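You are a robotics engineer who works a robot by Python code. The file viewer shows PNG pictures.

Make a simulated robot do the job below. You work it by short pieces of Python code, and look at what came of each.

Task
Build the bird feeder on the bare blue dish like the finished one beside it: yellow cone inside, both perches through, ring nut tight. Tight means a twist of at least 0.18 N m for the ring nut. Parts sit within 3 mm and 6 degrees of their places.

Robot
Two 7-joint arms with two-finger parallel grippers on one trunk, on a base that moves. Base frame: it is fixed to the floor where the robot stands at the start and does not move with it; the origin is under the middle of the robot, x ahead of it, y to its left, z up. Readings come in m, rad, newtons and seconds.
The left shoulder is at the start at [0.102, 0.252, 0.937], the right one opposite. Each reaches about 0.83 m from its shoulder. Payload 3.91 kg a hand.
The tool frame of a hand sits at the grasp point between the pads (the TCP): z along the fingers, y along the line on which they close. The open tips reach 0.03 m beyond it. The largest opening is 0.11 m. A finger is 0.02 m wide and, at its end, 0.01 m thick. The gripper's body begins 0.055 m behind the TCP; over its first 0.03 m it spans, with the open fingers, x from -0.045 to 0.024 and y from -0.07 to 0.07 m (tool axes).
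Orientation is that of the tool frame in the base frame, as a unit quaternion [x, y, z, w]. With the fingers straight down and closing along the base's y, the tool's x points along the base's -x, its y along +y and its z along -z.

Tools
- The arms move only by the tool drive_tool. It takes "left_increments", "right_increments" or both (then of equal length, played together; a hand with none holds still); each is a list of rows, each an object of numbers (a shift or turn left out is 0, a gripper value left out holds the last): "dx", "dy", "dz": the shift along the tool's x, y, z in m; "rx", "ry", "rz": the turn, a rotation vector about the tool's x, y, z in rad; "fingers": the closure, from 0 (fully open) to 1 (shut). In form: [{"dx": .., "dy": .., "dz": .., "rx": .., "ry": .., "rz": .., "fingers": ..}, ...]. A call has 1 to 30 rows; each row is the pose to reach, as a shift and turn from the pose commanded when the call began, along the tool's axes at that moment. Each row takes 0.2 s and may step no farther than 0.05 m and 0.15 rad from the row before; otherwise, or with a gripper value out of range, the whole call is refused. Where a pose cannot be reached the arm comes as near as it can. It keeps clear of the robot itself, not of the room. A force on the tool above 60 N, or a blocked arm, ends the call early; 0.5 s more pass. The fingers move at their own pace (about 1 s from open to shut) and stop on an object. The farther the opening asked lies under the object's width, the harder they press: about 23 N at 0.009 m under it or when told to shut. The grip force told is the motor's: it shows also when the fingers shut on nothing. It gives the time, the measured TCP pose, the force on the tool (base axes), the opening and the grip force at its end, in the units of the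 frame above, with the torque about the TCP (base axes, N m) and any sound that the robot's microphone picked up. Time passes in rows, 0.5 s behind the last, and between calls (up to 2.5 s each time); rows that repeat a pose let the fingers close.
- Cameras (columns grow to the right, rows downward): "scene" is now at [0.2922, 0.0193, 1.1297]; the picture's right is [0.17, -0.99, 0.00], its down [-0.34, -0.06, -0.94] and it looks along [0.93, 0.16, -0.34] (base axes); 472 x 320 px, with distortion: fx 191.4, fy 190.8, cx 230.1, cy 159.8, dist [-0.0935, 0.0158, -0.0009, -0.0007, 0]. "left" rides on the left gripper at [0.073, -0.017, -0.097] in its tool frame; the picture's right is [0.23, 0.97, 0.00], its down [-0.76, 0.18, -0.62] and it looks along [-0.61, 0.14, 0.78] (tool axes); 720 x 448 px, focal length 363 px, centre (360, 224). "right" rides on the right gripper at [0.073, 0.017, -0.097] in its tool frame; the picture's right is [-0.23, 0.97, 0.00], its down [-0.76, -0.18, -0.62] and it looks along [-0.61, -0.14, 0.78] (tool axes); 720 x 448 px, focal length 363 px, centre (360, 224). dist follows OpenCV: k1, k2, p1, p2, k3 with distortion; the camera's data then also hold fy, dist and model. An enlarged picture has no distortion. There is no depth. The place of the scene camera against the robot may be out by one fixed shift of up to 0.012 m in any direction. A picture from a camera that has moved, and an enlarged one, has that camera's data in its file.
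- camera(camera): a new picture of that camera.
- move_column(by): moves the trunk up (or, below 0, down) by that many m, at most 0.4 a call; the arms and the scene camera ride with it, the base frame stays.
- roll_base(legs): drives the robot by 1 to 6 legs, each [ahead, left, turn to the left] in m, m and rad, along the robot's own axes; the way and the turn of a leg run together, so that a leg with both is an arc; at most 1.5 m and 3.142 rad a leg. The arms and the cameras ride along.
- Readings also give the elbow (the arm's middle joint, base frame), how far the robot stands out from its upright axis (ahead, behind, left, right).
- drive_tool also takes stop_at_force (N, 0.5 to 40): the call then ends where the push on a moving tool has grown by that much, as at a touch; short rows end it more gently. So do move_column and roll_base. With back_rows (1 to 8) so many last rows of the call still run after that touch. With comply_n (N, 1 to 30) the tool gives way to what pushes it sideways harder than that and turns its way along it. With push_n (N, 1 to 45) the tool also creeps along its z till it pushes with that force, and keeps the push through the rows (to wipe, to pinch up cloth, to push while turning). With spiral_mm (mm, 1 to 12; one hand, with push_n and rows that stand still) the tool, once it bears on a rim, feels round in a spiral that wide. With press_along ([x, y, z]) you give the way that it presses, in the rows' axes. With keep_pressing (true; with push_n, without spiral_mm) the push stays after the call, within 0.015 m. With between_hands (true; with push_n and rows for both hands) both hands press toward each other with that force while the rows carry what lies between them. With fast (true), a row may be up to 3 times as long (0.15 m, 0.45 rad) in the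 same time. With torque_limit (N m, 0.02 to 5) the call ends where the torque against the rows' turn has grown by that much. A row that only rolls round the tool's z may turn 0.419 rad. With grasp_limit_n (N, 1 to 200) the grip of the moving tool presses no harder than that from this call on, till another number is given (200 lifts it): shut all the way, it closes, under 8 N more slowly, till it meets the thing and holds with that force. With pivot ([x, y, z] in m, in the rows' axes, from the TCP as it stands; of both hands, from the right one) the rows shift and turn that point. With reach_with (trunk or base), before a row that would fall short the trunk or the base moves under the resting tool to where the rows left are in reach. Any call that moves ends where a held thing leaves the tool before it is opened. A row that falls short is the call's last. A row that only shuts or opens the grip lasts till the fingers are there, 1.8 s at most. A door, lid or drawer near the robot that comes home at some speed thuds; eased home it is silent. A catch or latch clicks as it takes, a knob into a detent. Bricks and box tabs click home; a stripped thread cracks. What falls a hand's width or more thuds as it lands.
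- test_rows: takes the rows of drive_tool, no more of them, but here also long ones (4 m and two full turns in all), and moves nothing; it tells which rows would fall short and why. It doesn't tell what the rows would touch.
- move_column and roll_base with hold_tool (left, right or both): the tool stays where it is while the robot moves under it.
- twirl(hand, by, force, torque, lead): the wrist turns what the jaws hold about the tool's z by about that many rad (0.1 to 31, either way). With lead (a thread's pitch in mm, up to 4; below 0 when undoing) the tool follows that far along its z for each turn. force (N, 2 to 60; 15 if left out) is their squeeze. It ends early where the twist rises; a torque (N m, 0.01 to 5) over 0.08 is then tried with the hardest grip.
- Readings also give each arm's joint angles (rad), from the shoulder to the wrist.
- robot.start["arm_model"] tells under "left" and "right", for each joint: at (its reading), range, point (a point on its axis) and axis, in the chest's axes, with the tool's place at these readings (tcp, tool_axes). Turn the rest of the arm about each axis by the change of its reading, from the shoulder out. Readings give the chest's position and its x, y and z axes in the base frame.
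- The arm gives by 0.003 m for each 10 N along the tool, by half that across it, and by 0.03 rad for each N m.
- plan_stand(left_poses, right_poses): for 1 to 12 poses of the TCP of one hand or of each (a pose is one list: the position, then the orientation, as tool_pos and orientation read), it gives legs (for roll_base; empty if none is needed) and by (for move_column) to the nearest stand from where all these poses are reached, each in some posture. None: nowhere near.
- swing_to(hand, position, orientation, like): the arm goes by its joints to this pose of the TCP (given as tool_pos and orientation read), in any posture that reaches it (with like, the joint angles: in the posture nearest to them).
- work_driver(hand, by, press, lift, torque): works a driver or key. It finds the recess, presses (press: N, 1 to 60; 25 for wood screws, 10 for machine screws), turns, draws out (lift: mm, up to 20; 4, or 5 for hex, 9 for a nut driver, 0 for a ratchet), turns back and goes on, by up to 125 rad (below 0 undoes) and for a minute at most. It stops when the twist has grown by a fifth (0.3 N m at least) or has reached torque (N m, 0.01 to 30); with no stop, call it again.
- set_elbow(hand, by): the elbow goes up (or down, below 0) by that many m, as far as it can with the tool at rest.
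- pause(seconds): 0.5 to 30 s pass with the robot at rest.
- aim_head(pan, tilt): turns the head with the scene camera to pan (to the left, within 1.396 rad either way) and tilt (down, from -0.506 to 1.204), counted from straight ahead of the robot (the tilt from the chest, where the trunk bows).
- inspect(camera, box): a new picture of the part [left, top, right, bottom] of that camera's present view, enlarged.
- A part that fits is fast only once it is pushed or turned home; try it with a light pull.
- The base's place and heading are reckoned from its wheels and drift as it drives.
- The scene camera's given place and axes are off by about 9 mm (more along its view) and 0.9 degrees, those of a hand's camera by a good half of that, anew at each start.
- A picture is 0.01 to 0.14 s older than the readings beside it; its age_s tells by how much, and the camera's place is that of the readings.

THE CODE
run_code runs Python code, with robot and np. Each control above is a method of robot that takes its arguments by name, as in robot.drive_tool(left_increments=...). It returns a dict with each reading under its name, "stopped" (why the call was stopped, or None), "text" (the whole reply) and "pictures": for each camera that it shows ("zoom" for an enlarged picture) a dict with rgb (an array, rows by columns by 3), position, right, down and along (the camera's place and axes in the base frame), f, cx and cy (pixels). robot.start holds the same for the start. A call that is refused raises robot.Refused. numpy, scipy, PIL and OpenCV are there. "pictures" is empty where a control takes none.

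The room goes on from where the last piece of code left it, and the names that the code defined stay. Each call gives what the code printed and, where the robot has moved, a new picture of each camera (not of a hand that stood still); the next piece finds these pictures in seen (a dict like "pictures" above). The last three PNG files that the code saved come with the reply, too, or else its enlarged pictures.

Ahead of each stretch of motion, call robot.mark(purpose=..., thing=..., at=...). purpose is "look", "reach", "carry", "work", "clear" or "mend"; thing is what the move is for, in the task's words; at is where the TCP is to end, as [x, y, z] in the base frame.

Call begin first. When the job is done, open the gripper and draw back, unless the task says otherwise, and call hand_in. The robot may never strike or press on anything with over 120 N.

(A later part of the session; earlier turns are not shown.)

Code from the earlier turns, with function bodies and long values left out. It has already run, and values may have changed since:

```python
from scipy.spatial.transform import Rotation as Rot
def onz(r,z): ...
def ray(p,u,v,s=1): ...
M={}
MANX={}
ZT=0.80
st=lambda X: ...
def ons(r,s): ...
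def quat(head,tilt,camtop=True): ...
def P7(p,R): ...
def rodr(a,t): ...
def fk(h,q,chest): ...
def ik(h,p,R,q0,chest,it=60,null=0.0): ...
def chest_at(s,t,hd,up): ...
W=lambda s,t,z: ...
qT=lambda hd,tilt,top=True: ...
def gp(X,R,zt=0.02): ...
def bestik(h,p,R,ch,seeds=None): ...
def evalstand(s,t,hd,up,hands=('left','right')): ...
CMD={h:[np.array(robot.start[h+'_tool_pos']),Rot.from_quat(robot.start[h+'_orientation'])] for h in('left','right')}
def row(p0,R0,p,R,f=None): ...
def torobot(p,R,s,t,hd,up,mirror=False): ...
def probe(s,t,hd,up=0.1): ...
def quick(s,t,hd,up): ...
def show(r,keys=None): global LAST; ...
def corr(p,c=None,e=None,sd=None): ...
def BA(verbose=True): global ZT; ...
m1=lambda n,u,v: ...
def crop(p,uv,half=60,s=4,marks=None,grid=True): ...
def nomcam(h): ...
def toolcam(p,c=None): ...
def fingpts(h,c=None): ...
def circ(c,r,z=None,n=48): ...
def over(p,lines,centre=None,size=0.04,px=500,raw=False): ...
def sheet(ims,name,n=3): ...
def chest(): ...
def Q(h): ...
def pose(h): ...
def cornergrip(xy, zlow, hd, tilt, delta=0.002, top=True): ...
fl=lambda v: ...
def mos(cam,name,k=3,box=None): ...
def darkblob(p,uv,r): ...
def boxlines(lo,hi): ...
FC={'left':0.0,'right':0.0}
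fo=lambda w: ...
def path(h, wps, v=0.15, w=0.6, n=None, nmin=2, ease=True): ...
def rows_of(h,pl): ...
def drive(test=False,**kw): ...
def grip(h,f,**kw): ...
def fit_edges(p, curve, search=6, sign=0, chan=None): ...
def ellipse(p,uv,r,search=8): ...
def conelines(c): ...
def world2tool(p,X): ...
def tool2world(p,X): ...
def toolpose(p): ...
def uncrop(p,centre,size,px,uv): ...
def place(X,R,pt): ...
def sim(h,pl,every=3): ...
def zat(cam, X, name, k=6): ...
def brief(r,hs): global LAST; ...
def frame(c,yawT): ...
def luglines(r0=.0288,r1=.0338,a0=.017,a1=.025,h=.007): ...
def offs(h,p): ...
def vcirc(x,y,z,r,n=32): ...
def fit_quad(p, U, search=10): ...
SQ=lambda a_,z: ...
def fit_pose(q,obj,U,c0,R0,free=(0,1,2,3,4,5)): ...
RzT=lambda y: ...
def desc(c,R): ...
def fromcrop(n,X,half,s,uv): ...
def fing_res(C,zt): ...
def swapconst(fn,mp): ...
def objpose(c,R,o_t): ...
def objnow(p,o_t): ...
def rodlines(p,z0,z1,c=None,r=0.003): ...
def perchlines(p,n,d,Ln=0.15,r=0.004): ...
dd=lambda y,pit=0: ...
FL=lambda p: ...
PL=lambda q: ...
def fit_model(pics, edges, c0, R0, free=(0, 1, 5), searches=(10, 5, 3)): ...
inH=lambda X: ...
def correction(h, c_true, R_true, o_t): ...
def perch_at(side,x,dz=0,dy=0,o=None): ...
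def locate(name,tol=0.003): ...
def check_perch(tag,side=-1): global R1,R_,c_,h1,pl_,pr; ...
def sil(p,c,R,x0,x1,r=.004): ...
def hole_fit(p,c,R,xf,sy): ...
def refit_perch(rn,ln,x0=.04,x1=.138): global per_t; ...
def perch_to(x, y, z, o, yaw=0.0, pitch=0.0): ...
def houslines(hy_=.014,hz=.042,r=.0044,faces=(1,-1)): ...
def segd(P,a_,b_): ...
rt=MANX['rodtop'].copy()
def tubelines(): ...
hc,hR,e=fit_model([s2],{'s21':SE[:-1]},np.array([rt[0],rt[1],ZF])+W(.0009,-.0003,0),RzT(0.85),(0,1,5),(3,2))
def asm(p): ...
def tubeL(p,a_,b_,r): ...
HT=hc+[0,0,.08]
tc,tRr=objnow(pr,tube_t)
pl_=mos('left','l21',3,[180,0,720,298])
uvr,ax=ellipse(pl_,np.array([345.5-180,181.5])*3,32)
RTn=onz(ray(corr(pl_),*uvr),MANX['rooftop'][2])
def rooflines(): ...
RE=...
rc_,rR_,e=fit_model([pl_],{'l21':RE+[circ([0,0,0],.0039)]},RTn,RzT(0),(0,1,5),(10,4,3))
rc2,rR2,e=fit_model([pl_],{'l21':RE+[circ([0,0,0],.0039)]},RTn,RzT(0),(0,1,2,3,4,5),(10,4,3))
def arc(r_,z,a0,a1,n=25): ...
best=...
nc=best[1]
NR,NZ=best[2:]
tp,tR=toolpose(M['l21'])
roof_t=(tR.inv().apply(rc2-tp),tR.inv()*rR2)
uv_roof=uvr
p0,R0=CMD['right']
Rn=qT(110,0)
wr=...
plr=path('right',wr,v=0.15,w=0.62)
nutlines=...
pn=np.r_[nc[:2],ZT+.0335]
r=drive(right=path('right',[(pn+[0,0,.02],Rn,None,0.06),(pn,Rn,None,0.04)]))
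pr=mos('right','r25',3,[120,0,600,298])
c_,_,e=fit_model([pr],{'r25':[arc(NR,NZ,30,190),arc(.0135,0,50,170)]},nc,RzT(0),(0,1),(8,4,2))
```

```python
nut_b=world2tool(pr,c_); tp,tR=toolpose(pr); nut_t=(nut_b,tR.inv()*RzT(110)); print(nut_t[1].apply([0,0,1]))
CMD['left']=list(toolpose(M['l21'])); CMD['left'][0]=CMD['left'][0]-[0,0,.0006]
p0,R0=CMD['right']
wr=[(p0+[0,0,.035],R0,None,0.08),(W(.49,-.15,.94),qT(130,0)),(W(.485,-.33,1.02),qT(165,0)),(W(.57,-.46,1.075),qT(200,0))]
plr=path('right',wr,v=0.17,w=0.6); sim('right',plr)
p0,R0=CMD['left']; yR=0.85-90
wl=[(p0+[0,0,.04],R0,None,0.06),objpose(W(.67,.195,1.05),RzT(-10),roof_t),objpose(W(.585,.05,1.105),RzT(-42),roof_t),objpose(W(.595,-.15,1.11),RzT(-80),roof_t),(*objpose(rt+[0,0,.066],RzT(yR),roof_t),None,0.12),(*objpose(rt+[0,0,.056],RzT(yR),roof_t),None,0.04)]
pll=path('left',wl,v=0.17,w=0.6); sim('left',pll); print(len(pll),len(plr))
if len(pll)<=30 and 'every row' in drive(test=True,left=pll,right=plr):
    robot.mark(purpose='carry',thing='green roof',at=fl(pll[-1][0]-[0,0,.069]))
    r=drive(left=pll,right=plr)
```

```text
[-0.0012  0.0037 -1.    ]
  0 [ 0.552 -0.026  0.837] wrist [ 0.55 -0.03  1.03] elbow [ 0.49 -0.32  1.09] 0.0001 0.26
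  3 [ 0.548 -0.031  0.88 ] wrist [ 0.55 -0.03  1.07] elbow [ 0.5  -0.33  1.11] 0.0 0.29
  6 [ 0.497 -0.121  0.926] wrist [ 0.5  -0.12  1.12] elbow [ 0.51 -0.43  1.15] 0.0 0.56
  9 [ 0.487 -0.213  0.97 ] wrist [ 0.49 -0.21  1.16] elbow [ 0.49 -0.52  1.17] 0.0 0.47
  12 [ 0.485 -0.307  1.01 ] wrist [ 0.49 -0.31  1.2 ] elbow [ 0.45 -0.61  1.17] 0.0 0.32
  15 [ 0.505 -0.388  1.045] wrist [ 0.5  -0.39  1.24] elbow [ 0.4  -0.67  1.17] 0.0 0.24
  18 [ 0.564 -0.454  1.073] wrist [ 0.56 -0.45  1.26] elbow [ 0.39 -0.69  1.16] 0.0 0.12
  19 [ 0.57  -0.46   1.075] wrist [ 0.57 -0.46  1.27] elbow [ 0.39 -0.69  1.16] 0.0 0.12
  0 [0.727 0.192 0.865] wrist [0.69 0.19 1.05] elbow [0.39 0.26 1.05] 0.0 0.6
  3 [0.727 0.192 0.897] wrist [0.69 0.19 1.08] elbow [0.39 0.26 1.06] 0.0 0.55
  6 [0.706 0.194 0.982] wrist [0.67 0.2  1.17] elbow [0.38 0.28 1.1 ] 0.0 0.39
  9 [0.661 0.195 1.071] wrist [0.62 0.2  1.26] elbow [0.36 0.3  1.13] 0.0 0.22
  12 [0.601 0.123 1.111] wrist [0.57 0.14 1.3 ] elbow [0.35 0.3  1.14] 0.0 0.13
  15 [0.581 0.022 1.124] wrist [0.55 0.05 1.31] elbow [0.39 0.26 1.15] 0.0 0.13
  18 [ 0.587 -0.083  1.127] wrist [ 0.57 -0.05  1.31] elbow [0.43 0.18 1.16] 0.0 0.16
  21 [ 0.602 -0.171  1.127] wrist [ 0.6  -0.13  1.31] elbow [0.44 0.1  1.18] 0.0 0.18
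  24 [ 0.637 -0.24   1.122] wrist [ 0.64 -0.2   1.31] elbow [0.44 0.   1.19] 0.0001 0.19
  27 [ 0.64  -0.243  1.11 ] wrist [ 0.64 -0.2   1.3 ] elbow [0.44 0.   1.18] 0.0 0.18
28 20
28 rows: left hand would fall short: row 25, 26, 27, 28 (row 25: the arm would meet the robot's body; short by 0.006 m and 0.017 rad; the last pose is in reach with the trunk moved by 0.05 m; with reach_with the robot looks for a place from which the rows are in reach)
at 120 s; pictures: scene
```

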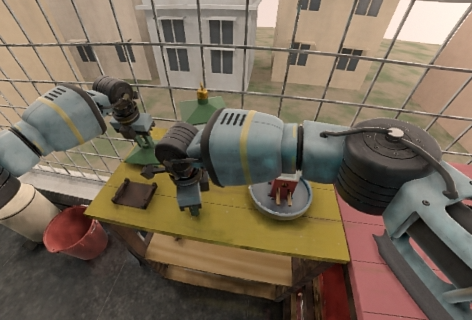

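```python
robot.mark(purpose='carry',thing='green roof',at=fl(pll[-1][0]-[0,0,.069]))
r=robot.move_column(by=0.06); show(r)
pl_=mos('left','l22',3,[180,0,720,298]); locate('l22'); pr=mos('right','r26',3,[0,0,720,298]); locate('r26')
offs('left',pl_); offs('right',pr); print(ellipse(pl_,uv_roof,32)[0]-uv_roof)
rc_,rR_=objnow(pl_,roof_t); rc2,rR2,e=fit_model([pl_],{'l22':RE+[circ([0,0,0],.0039)]},rc_,rR_,(0,1,2,3,4,5),(10,4,3)); print(desc(rc_,rR_)); print(desc(rc2,rR2),e)
tp,tR=toolpose(pl_); roof_t=(tR.inv().apply(rc2-tp),tR.inv()*rR2)
CMD['left']=list(toolpose(pl_)); CMD['right']=list(toolpose(pr))
wr=[(W(.49,-.15,.95),qT(130,0)),(W(.485,-.33,1.02),qT(165,0)),(W(.57,-.46,1.075),qT(200,0))]
plr=path('right',wr,v=0.17,w=0.6)
wl=[objpose(W(.67,.195,1.05),RzT(-10),roof_t),objpose(W(.585,.05,1.105),RzT(-42),roof_t),objpose(W(.595,-.15,1.11),RzT(-80),roof_t),(*objpose(rt+[0,0,.066],RzT(yR),roof_t),None,0.12),(*objpose(rt+[0,0,.057],RzT(yR),roof_t),None,0.04)]
pll=path('left',wl,v=0.15,w=0.55); print(len(pll),len(plr))
if len(pll)<=30 and 'every row' in drive(test=True,left=pll,right=plr) and LAST['left_opening']>0.02 and LAST['right_opening']>0.02:
    r=drive(left=pll,right=plr)
```

```text
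time_s: 121.2
left_tool_pos: [0.603, 0.4499, 0.9219]
left_orientation: [0.977, 0.188, 0.101, -0.017]
left_wrist_force: [-1.2, 0.4, 0.7]
left_wrist_torque: [-0.03, 0.01, -0.01]
left_opening: 0.0274
left_grip_force: 17.8
left_joint angles: [1.763, 0.527, -1.272, 0.923, -1.883, 1.396, 0.251]
left_elbow: [0.2685, 0.3671, 1.1091]
right_tool_pos: [0.5244, 0.183, 0.8912]
right_orientation: [0.406, 0.914, 0.002, 0.001]
right_wrist_force: [-0.5, -0.3, -0.3]
right_wrist_torque: [-0.02, 0.02, -0.01]
right_opening: 0.0249
right_grip_force: 18.2
right_joint angles: [1.892, -0.152, -1.721, 1.133, -1.604, 1.408, -0.513]
right_elbow: [0.5599, -0.1201, 1.1315]
trunk travel left (down, up): [-0.427, 0.087]
robot x, y, heading: [0.1431, -0.1508, 0.497]
stands out: [0.766, 0.28, 0.466, 0.314]
chest position: [0.1784, -0.1304, 1.1746]
chest axes: [[0.8042, 0.4362, -0.4037], [-0.4769, 0.879, -0.0002], [0.3548, 0.1927, 0.9149]]
head pan, tilt: [0.051, 0.798]
l22 3 spots, max res 0.6 [ 0.3  0.2  1.8 -1.1  0.4 -1.5]
r26 6 spots, max res 0.4 [-2.3 -0.8  0.1  0.9 -0.9 -0.1]
left true-cmd mm [-0.5 -0.1 57.8] mrad [ 0.9  2.6 -0.1]
right true-cmd mm [ 1.8 -0.7 58.1] mrad [ 0.4 -3.6  2.1]
[ 0.8672 -0.5179]
T [0.7325 0.1919 0.9045] rot(T) deg [-0.02  0.43  0.07] up [ 0.0074 -0.0012]
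T [0.7326 0.192  0.9046] rot(T) deg [-0.18  0.45  0.1 ] up [ 0.0079 -0.0018] 0.3905665075339441
26 18
26 rows: every row is in reach
t 126.9 stopped: None [] {}
  left T [ 0.6415 -0.2449  1.1117] err mm [ 1.9 -1.9  1. ] rot mrad [ 5.  1. -1.] F [-0.4  0.4 -1.5] M [-0.03  0.    0.02] open 0.0274 grip 18.0 q [2.112, -0.206, -1.276, 0.789, -1.539, 1.684, -0.642]
  right T [ 0.5682 -0.4606  1.0775] err mm [-1.8 -0.6  2.5] rot mrad [ 0.  2. -3.] F [ 0.3  0.4 -1. ] M [ 0.03 -0.01 -0.02] open 0.0249 grip 17.9 q [2.178, 1.07, -1.504, 1.909, -1.401, 1.761, -2.515]
at 127 s; pictures: scene, right, left, 561_zoom.png, 562_zoom.png, 563_zoom.png
```

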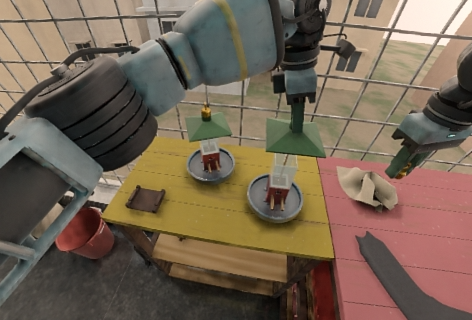

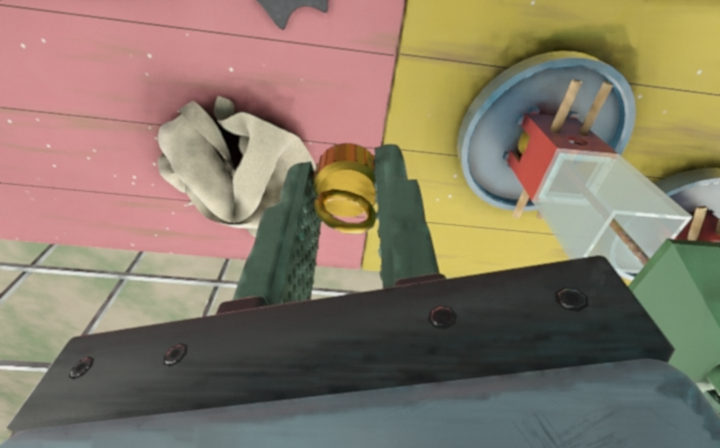

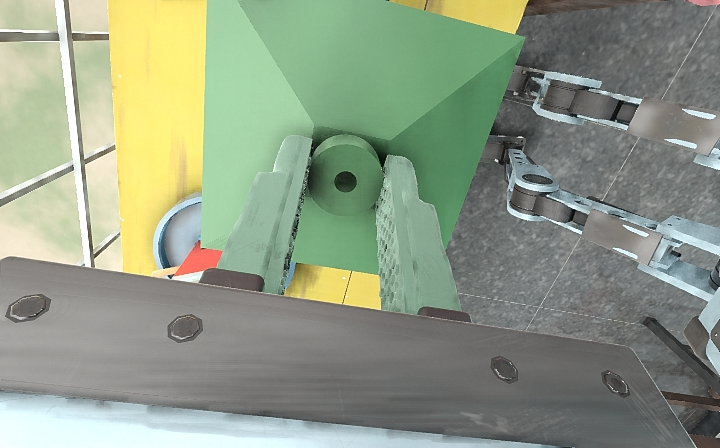

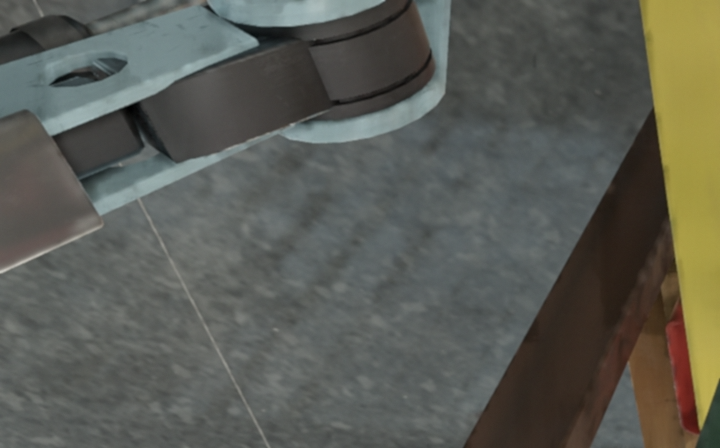

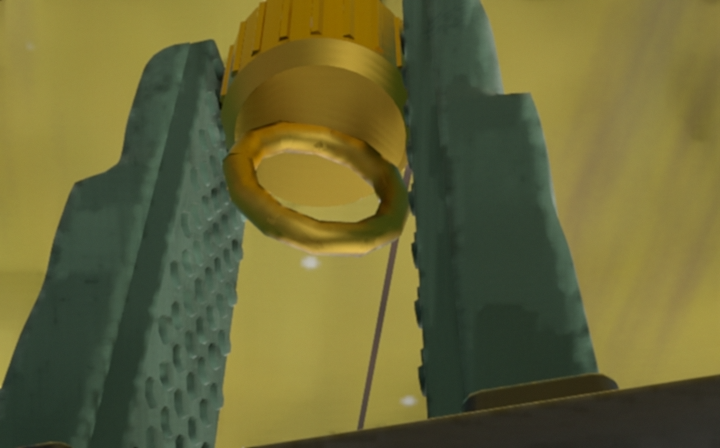

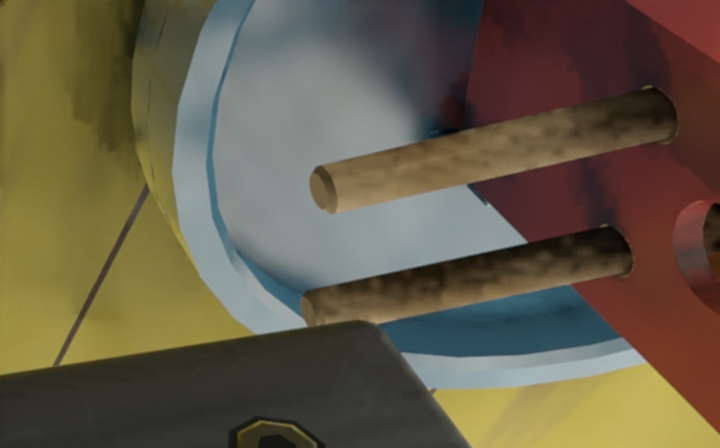

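```python
SCENEPOSE='s30'; s=mos('scene','s30',5,[100,95,345,262]); locate('s30')
pl_=mos('left','l23',3,[0,0,720,320]); locate('l23'); offs('left',pl_)
pr=mos('right','r27',3,[360,0,720,400]); locate('r27')
s2=zat('scene',rt+[0,0,.02],'s31')
rc_,rR_=objnow(pl_,roof_t); rcl,rRl,e=fit_model([pl_],{'l23':RE+[circ([0,0,0],.0039)]},rc_,rR_,(0,1,2,3,4,5),(6,3)); print('left',desc(rcl,rRl),st(rcl-rt)*1000,e)
tp,tR=toolpose(pl_); roof_t=(tR.inv().apply(rcl-tp),tR.inv()*rRl)
LR=[rRl.apply(l)+rcl for l in rooflines()]
tcn=HT-[0,0,.008]; LT=[RzT(.85).apply(l)+tcn for l in tubelines()[:6]]
sheet([over(s2,LR+rodlines(s2,.9,rt[2])+LT,rt+[0,0,.01],0.085,900),over(pr,LR+LT+rodlines(pr,.9,rt[2]),rt+[0,0,-.0],0.085,900)],'o8.png',2)
```

```text
s30 32 spots, max res 0.4 [-0.1 -0.1  0.3 -0.1 -0.3 -0.3]
l23 2 spots, max res 0.2 [ 0.2 -0.1 -0.4  0.7  0.3 -0.9]
left true-cmd mm [ 1.  -1.5  2.5] mrad [ 5.  -0.7  0.7]
r27 6 spots, max res 0.7 [-0.1  0.2 -1.   0.4  2.8 -1. ]
left T [ 0.6407 -0.25    1.0959] rot(T) deg [-88.88  -0.03   0.05] up [-0.001   0.0005] [ 0.8984 -1.0396 59.4443] 0.10655485533105007
at 127 s; pictures: o8.png
```

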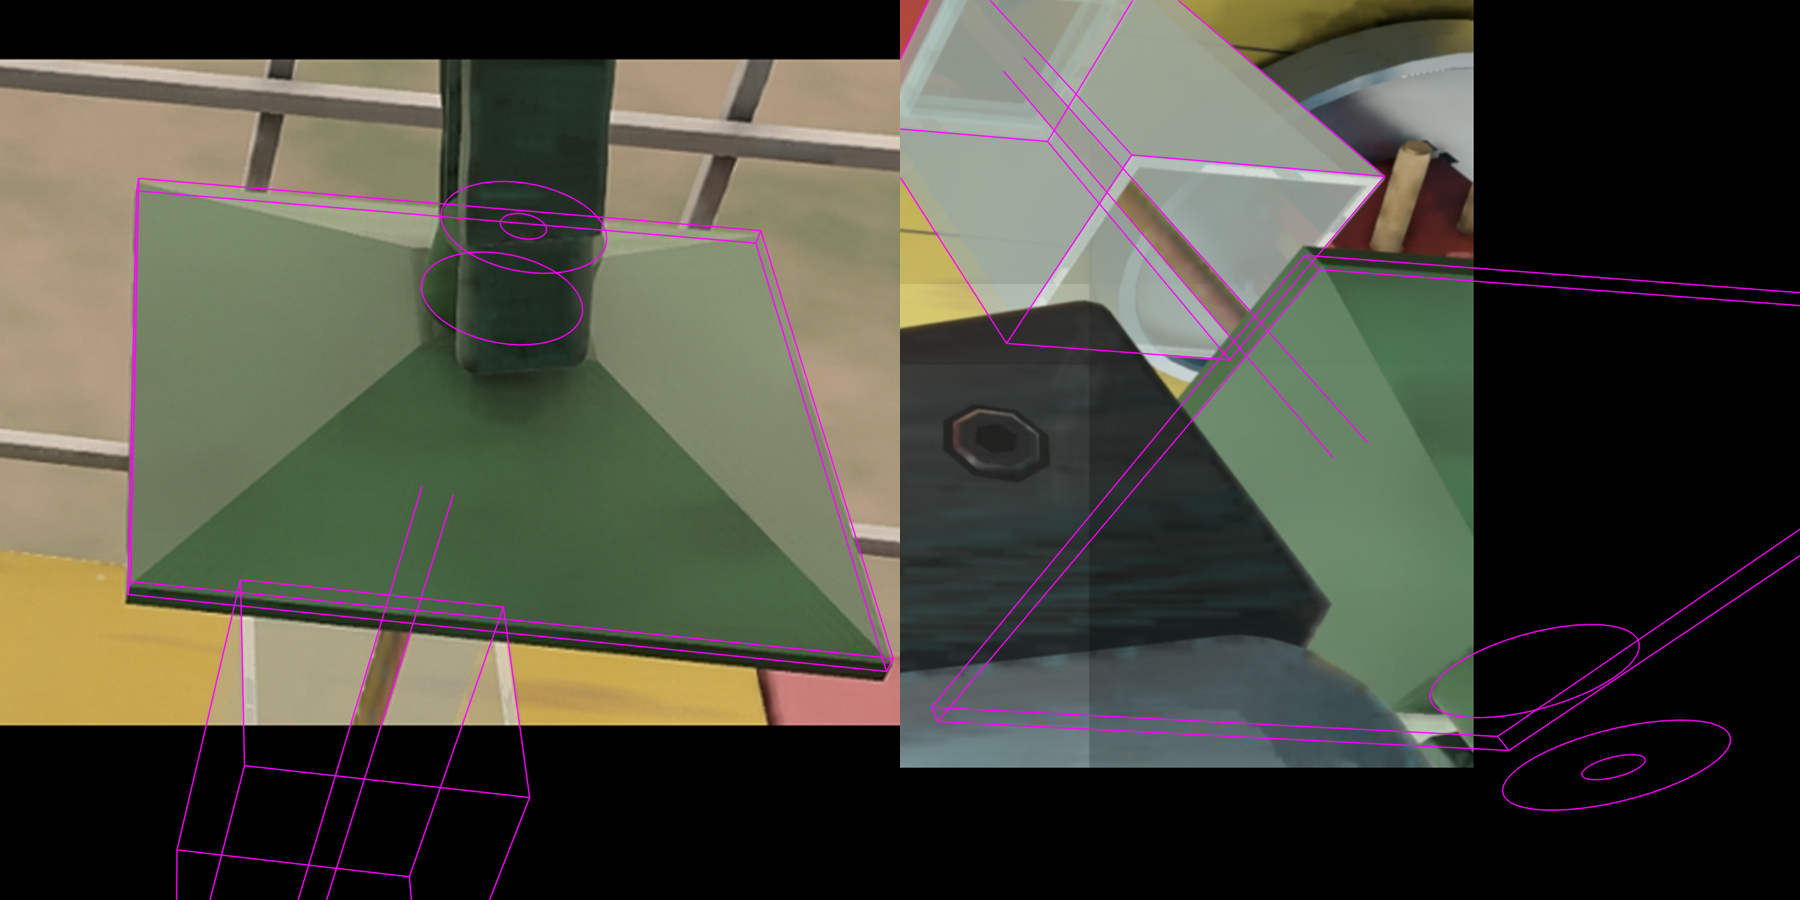

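```python
g=.062; Rw=rRl*Rot.from_euler('z',90,degrees=True)
E1=[[[-g,-g,-.040],[-g,g,-.040]],[[g,g,-.036],[g,.012,-.036]],[[g,-.035,-.036],[g,-g,-.036]],[[-g,-g,-.036],[g,-g,-.036]],[[-g,g,-.040],[g,g,-.040]]]
E2=[[[-g,-g,-.040],[-g,-.035,-.040]],[[-g,-g,-.040],[-.025,-g,-.040]]]
rcf,rRf,e=fit_model([s2,pr],{'s31':E1,'r27':E2},rcl+W(-.0005,.0003,-.001),Rw,(0,1,2,5),(4,2.5,2)); print(desc(rcf,rRf),st(rcf-rt)*1000,e)
for p_ in(s2,pr):
    d=rt[:2]-corr(p_)['position'][:2]; n_=np.array([-d[1],d[0],0])/np.linalg.norm(d)
    z0_,z1_=(0.985,1.0) if p_ is s2 else (0.96,1.0)
    c_,_,e=fit_model([p_],{p_['name']:[[sg*.003*n_+[0,0,z0_],sg*.003*n_+[0,0,z1_]] for sg in(1,-1)]},rt*[1,1,0],Rot.identity(),(1,) if p_ is s2 else (0,),(3,2)); print('rod',st(c_-rt*[1,1,0])*1000,e)
def rooflines(): return boxlines([-.062,-.062,-.040],[.062,.062,-.036])+[circ([0,0,0],.014),circ([0,0,0],.0039),circ([0,0,-.015],.014)]
LR=[rRf.apply(l)+rcf for l in rooflines()]
sheet([over(s2,LR,rt+[0,0,.01],0.085,700),over(pr,LR,rt+[0,0,-.0],0.085,700)],'o9.png',2)
est=0.7*rcf+0.3*rcl
if np.linalg.norm((rcf-rcl)[:2])<0.0013:
    roof_c=correction('left',est,rRf,None)
    wl=[(*objpose(rt+[0,0,.052],RzT(.85),roof_c),None,0.012),(*objpose(rt+[0,0,.036],RzT(.85),roof_c),None,0.014),(*objpose(rt+[0,0,.001],RzT(.85),roof_c),None,0.024)]
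    r=drive(left=path('left',wl,ease=False),stop_at_force=3)
```

```text
T [ 0.6399 -0.2498  1.0956] rot(T) deg [ 1.21 -0.05 -0.03] up [-0.001   0.0005] [ 0.1585 -0.7924 59.0848] 0.26224134344652406
rod [ 0.     -0.2633  0.    ] 0.24789703936272175
rod [ 0.1492 -0.      0.    ] 0.2582499268660937
t 130.6 stopped: None [] {}
  left T [ 0.6408 -0.2437  1.0541] err mm [ 1.5 -1.6  1.6] rot mrad [ 5. -3. -2.] F [ 0.4  0.6 -0.6] M [-0.01 -0.02 -0.02] open 0.0274 grip 17.8 q [2.009, -0.159, -1.326, 0.894, -1.578, 1.606, -0.62]
at 131 s; pictures: scene, left, o9.png
```

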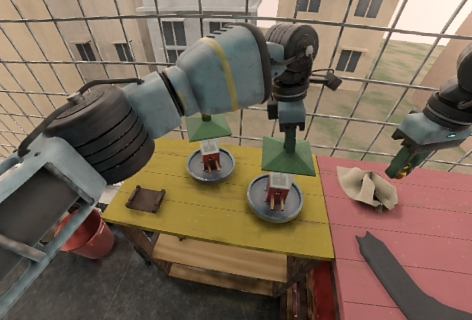

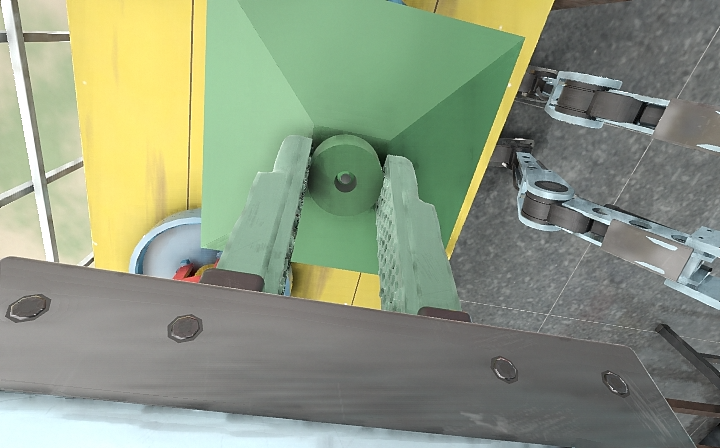

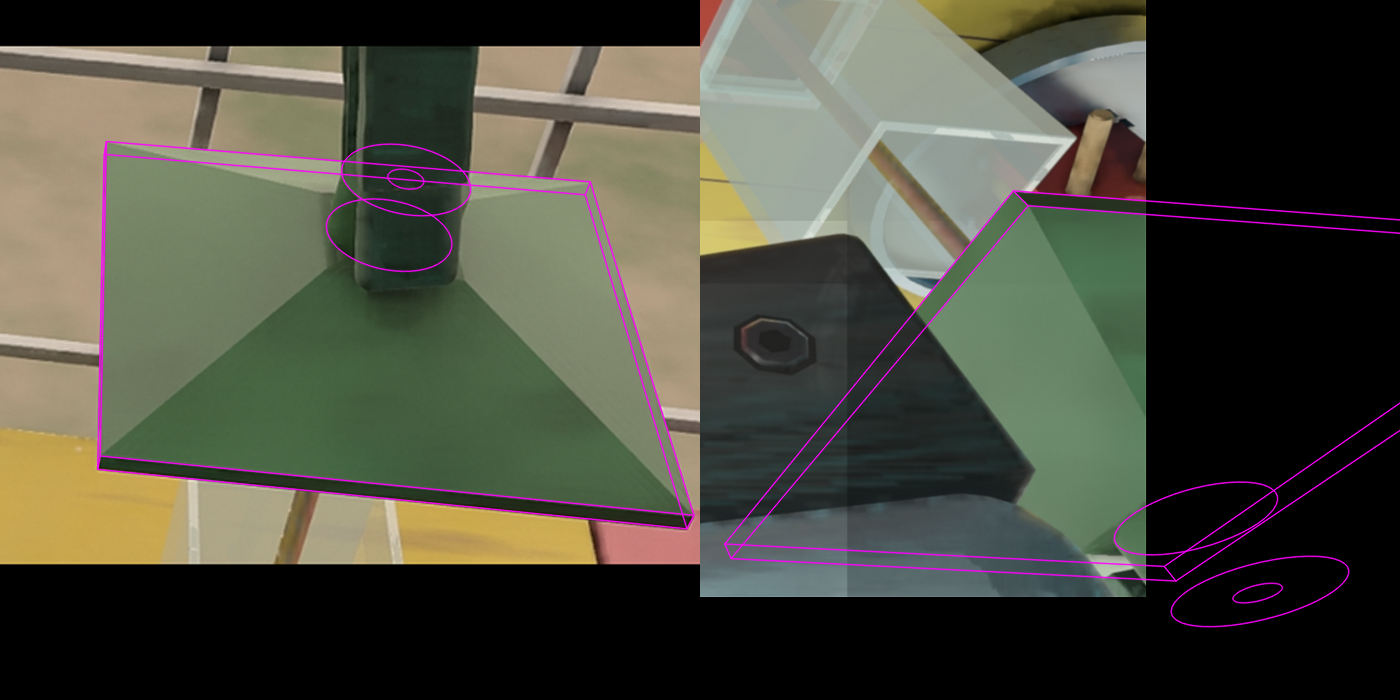

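```python
def fit_roof(tag,c0,R0):
    global s2,pr
    s2=zat('scene',c0-[0,0,.03],'s_'+tag); pr=mos('right','r_'+tag,3,[400,0,720,298]); locate('r_'+tag)
    E1b=[E1[0],[[g,g,-.036],[g,.02,-.036]],[[g,-.04,-.036],[g,-g,-.036]],E1[3],E1[4]]
    E2b=[[[-g,-g,-.040],[-g,.0,-.040]],[[-g,-g,-.040],[-.0,-g,-.040]]]
    c,R,e=fit_model([s2,pr],{'s_'+tag:E1b,'r_'+tag:E2b},c0,R0,(0,1,2,5),(4,2.5,2)); print('roof',desc(c,R),'to rod top',st(c-rt)*1000,e); return c,R
rcf,rRf=fit_roof('ra',rt+[0,0,.001],RzT(.85))
roof_c=correction('left',rcf,rRf,None); tgt=rt*[1,1,0]+W(.0003,-.0001,HT[2]+.13)
wl=[(*objpose(tgt+[0,0,.010],RzT(.85),roof_c),None,0.011),(*objpose(tgt+[0,0,-.0009],RzT(.85),roof_c),None,0.012)]
r=drive(left=path('left',wl,ease=False),stop_at_force=6)
rcf,rRf=fit_roof('rb',tgt+[0,0,max(0,pose('left')[0][2]-0.0016-wl[-1][0][2]-.0009)],RzT(.85)); print('above target',(rcf-tgt)[2]*1000)
LR=[rRf.apply(l)+rcf for l in rooflines()]
sheet([over(s2,LR,tgt+[0,0,-.04],0.085,700),over(pr,LR+asm(pr),tgt+[0,0,-.1],0.12,700)],'p1.png',2)
```

```text
r_ra 6 spots, max res 0.6 [-0.1  0.2 -1.   0.4  2.5 -0.9]
roof T [ 0.6393 -0.248   1.0375] rot(T) deg [0.7 0.  0. ] up [0. 0.] to rod top [-0.4389  0.992   1.0222] 0.3222415270039058
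t 132.3 stopped: None [] {}
  left T [ 0.6403 -0.2433  1.0404] err mm [ 0.3 -0.1  3. ] rot mrad [ 5. -3. -6.] F [0.4 0.2 3.2] M [0.02 0.   0.02] open 0.0274 grip 17.7 q [1.986, -0.157, -1.339, 0.899, -1.59, 1.585, -0.62]
r_rb 6 spots, max res 0.5 [-0.1  0.2 -0.9  0.4  2.6 -1. ]
roof T [ 0.6397 -0.2488  1.0237] rot(T) deg [0.66 0.   0.  ] up [0. 0.] to rod top [ -0.1028   0.2121 -12.7985] 0.22747794131852186
above target 0.3723595972311422
at 132 s; pictures: scene, left, p1.png
```

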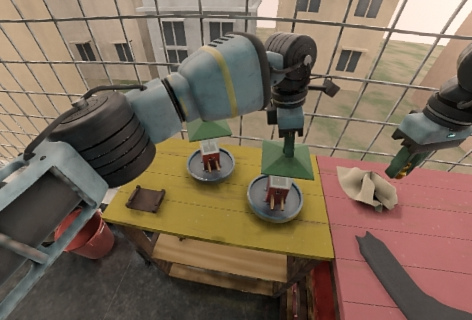

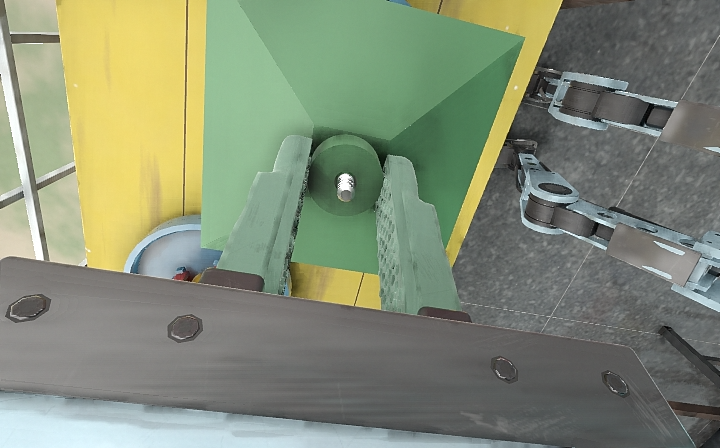

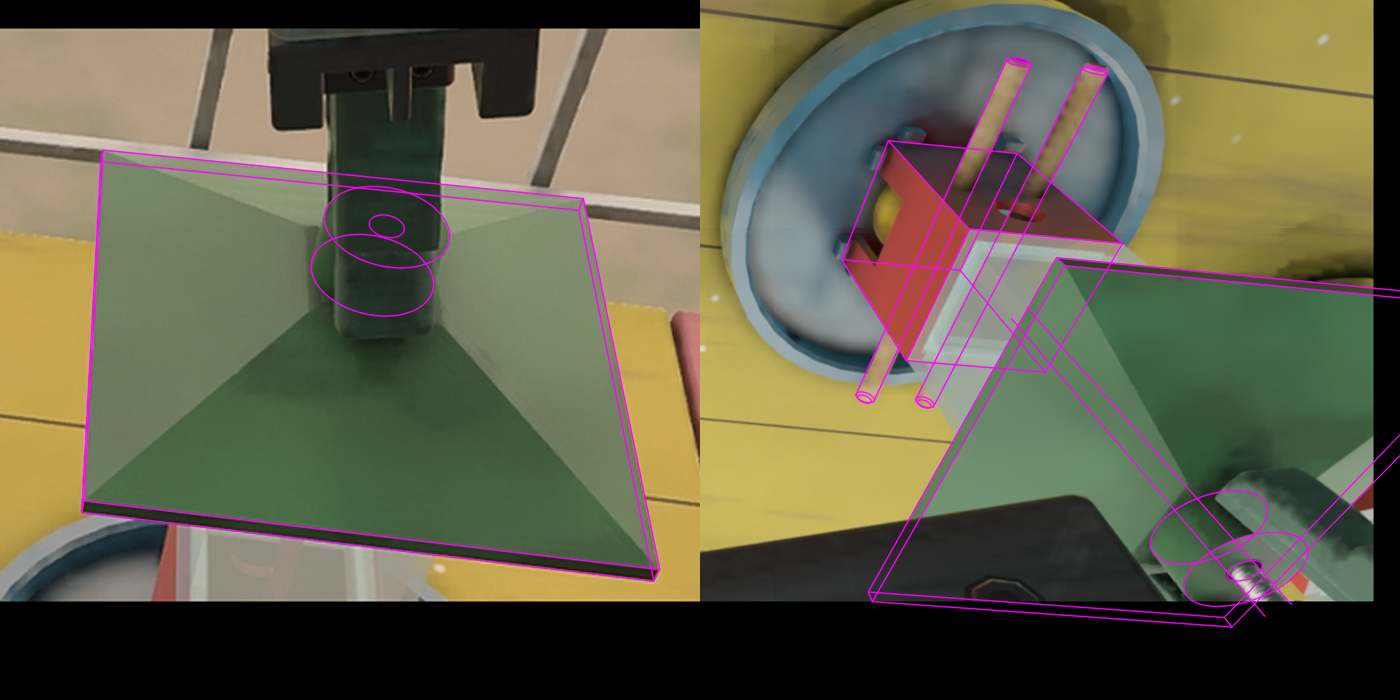

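```python
e0=zat('right',rt-[0,0,.005],'r_thr'); e1=zat('left',rt-[0,0,.005],'l_thr')
TL=[circ(rt,.0031,rt[2]-k*.001)[::48][:1] for k in range(14)]
ims=[over(q_,[np.array([rt-[0,0,k*.001]+.0036*np.cross([0,0,1],(rt-corr(q_)['position'])*[1,1,0])/np.linalg.norm((rt-corr(q_)['position'])[:2])]) for k in range(14)],rt-[0,0,.006],0.01,600) for q_ in(e0,e1,M['a8'])]
p0,R0=CMD['left']; FC['left']=fo(.05)
wl=[(p0+W(0,.008,.04),R0,None,0.08),(W(.56,-.10,1.10),qT(-78,32)),(W(.51,.0,1.06),qT(-65,60))]
pll=path('left',wl,v=0.16)
CMD['right']=list(toolpose(M['r_rb']))
yN=205; pe_,Re_=objpose(rt+[0,0,.007],RzT(yN),nut_t)
plr=[(*CMD['right'],None)]*6+path('right',[(pe_+W(-.012,-.045,.014),Re_),(pe_+[0,0,.008],Re_,None,0.08),(pe_,Re_,None,0.03)],v=0.12)
sim('right',plr,6)
if 'every row' in drive(test=True,left=pll,right=plr):
    robot.mark(purpose='clear',thing='green roof',at=fl(wl[-1][0]))
    grip('left',fo(.05))
    robot.mark(purpose='carry',thing='ring nut',at=fl(pe_-[0,0,.008]))
    r=drive(left=pll,right=plr)
    pr=mos('right','r28',3,[0,0,720,298]); locate('r28'); offs('right',pr); s2=zat('scene',rt+[0,0,.0],'s32')
    nb,nR=objnow(pr,nut_t); print(desc(nb,nR),st(nb-rt)*1000)
    LR=[rRf.apply(l)+rcf for l in rooflines()]
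    ims+=[over(pr,nutlines(nb)+LR+rodlines(pr,1.024,rt[2]),nb,0.04,600),over(s2,nutlines(nb)+rodlines(s2,1.024,rt[2]),nb,0.04,600),over(pr,LR,nb-[0,0,.04],0.11,600)]
sheet(ims,'p2.png',3)
```

```text
0 [ 0.567 -0.459  1.078] wrist [ 0.57 -0.46  1.27] elbow [ 0.37 -0.69  1.21] 0.0 0.24
  6 [ 0.57  -0.453  1.079] wrist [ 0.57 -0.45  1.27] elbow [ 0.38 -0.69  1.21] 0.0001 0.24
  12 [ 0.619 -0.323  1.09 ] wrist [ 0.62 -0.32  1.28] elbow [ 0.46 -0.58  1.22] 0.0 0.27
  18 [ 0.64  -0.249  1.078] wrist [ 0.64 -0.25  1.27] elbow [ 0.48 -0.51  1.22] 0.0 0.3
  19 [ 0.64  -0.249  1.076] wrist [ 0.64 -0.25  1.27] elbow [ 0.48 -0.51  1.22] 0.0 0.31
20 rows: every row is in reach
t 132.9 stopped: None [] {'left_mean force': [0.28, 0.02, 1.71], 'right_mean force': [-0.16, -0.33, -0.06]}
  left T [ 0.6402 -0.2438  1.0384] err mm [ 0.2 -0.6  1. ] rot mrad [ 2. -1.  4.] F [ 0.6 -0.8  0.4] M [0.02 0.01 0.02] open 0.0505 grip 0.1 q [1.983, -0.155, -1.34, 0.906, -1.592, 1.581, -0.609]
t 137.3 stopped: None [] {}
  left T [ 0.5111 -0.0008  1.0607] err mm [ 1.1 -0.8  0.7] rot mrad [ 1. -4. -2.] F [-0.4  0.5 -0.7] M [-0.   -0.01  0.02] open 0.0505 grip 0.0 q [1.342, 1.056, -0.846, 2.196, -1.457, 0.845, -0.314]
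  right T [ 0.6414 -0.2513  1.0749] err mm [ 1.  -2.5 -1.3] rot mrad [ 0. -2. -6.] F [0.5 0.2 0. ] M [-0.01  0.02 -0.01] open 0.0249 grip 18.3 q [2.159, 0.429, -1.545, 1.428, -1.428, 1.688, -2.452]
r28 7 spots, max res 0.4 [ 0.5 -0.4 -1.8  1.4  2.9  0.3]
right true-cmd mm [ 1.1 -0.  -1.9] mrad [ 0.9 -1.9 -3.7]
T [ 0.6409 -0.2489  1.0416] rot(T) deg [-155.21    0.12   -0.  ] up [-0.0019 -0.0009] [1.1553 0.029  5.08  ]
at 137 s; pictures: scene, right, left, p2.png
```

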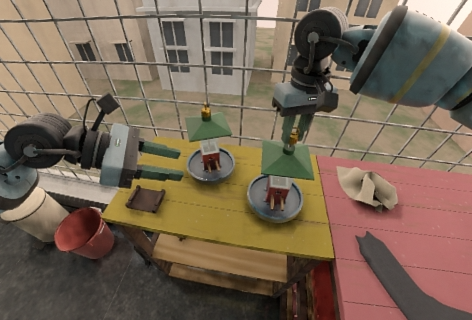

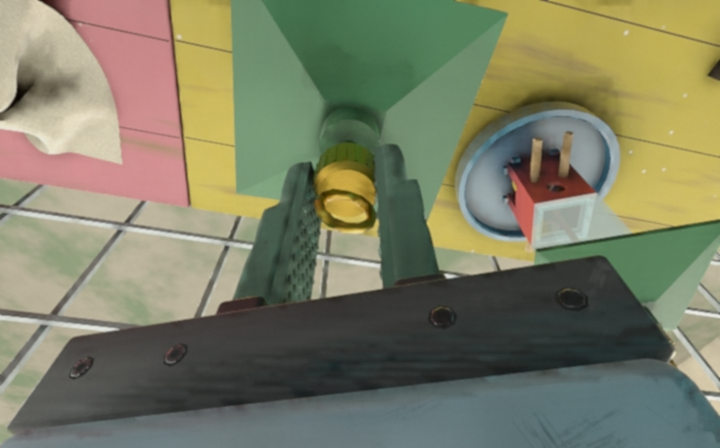

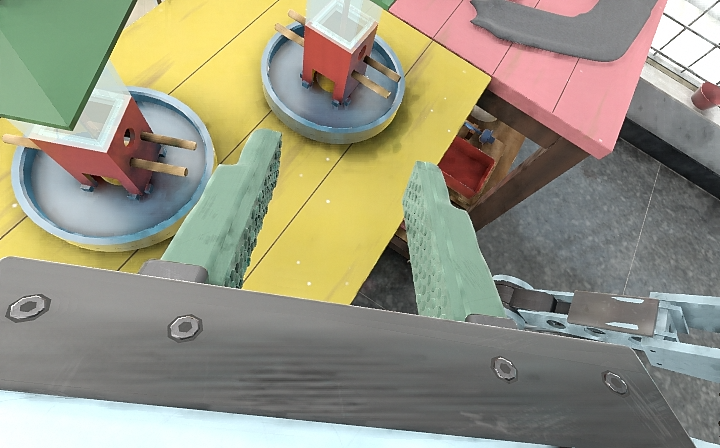

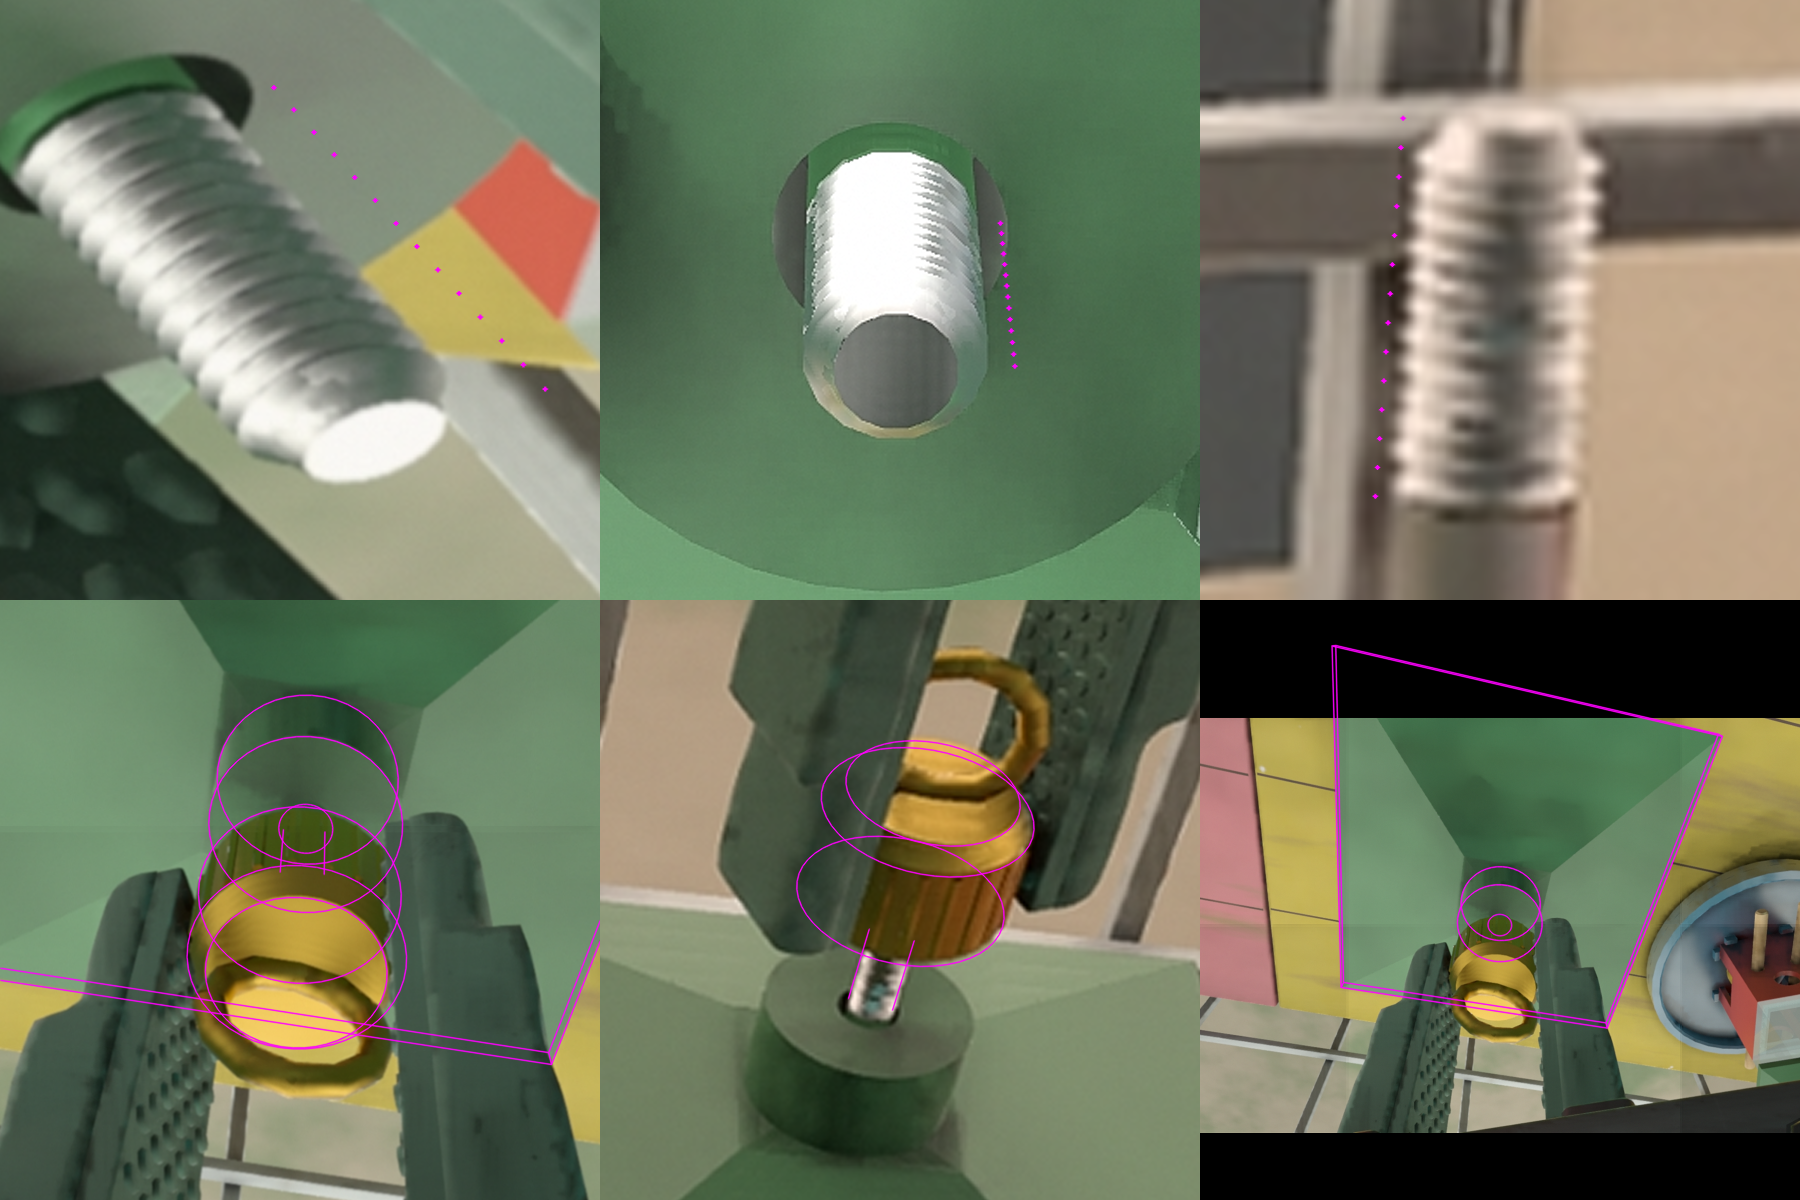

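```python
CMD['right']=list(toolpose(pr)); rtn=rt+W(0,-.0001,0)
wr=[(*objpose(rtn+[0,0,.002],RzT(yN),nut_t),None,0.008),(*objpose(rtn+[0,0,-.0125],RzT(yN),nut_t),None,0.008)]
r=drive(right=path('right',wr,ease=False),stop_at_force=3)
def nutstate(tag,pic=True):
    global pr,s2,nb,nR
    pr=mos('right','r_'+tag,3,[0,0,720,298]); locate('r_'+tag); offs('right',pr); s2=zat('scene',rt-[0,0,.01],'s_'+tag)
    nb,nR=objnow(pr,nut_t); print('nut(if not slipped)',desc(nb,nR),'to rod top',st(nb-rt)*1000,'gap to boss',(nb-rcf)[2]*1000)
    LR=[rRf.apply(l)+rcf for l in rooflines()]
    pl2=zat('left',hc+[0,0,.03],'l_'+tag,3)
    sheet([over(pr,nutlines(nb)+LR,nb,0.04,600),over(s2,[],rt-[0,0,.01],0.04,600),over(pr,LR,nb-[0,0,.04],0.11,600),over(pl2,asm(pl2),hc+[0,0,.03],0.1,600)],'n_'+tag+'.png',2)
nutstate('n1')
```

```text
t 140.2 stopped: stopped in row 12 (right hand): the force on the tool changed by as much as was asked; the commanded pose now lies on the row's line, as far along as the tool got ["stopped in row 12 (right hand): the force on the tool changed by as much as was asked; the commanded pose now lies on the row's line, as far along as the tool got"] {'stopped in row 12 (right hand)': "the force on the tool changed by as much as was asked; the commanded pose now lies on the row's line, as far along as the tool got"}
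  right T [ 0.6418 -0.2489  1.0588] err mm [0. 0. 0.] rot mrad [0. 0. 0.] F [-1.1  0.3  0.3] M [ 0.   -0.02  0.  ] open 0.0249 grip 18.1 q [2.136, 0.436, -1.552, 1.445, -1.445, 1.665, -2.454]
r_n1 6 spots, max res 0.3 [-0.3 -0.8 -0.6  1.3  0.6 -1.2]
right true-cmd mm [-1.   0.   0.8] mrad [2.4 0.9 2.3]
nut(if not slipped) T [ 0.6402 -0.2491  1.0269] rot(T) deg [-154.7     0.09    0.01] up [-0.0016 -0.0005] to rod top [ 0.4373 -0.1542 -9.6075] gap to boss 3.1909691757849856
at 140 s; pictures: scene, right, n_n1.png
```

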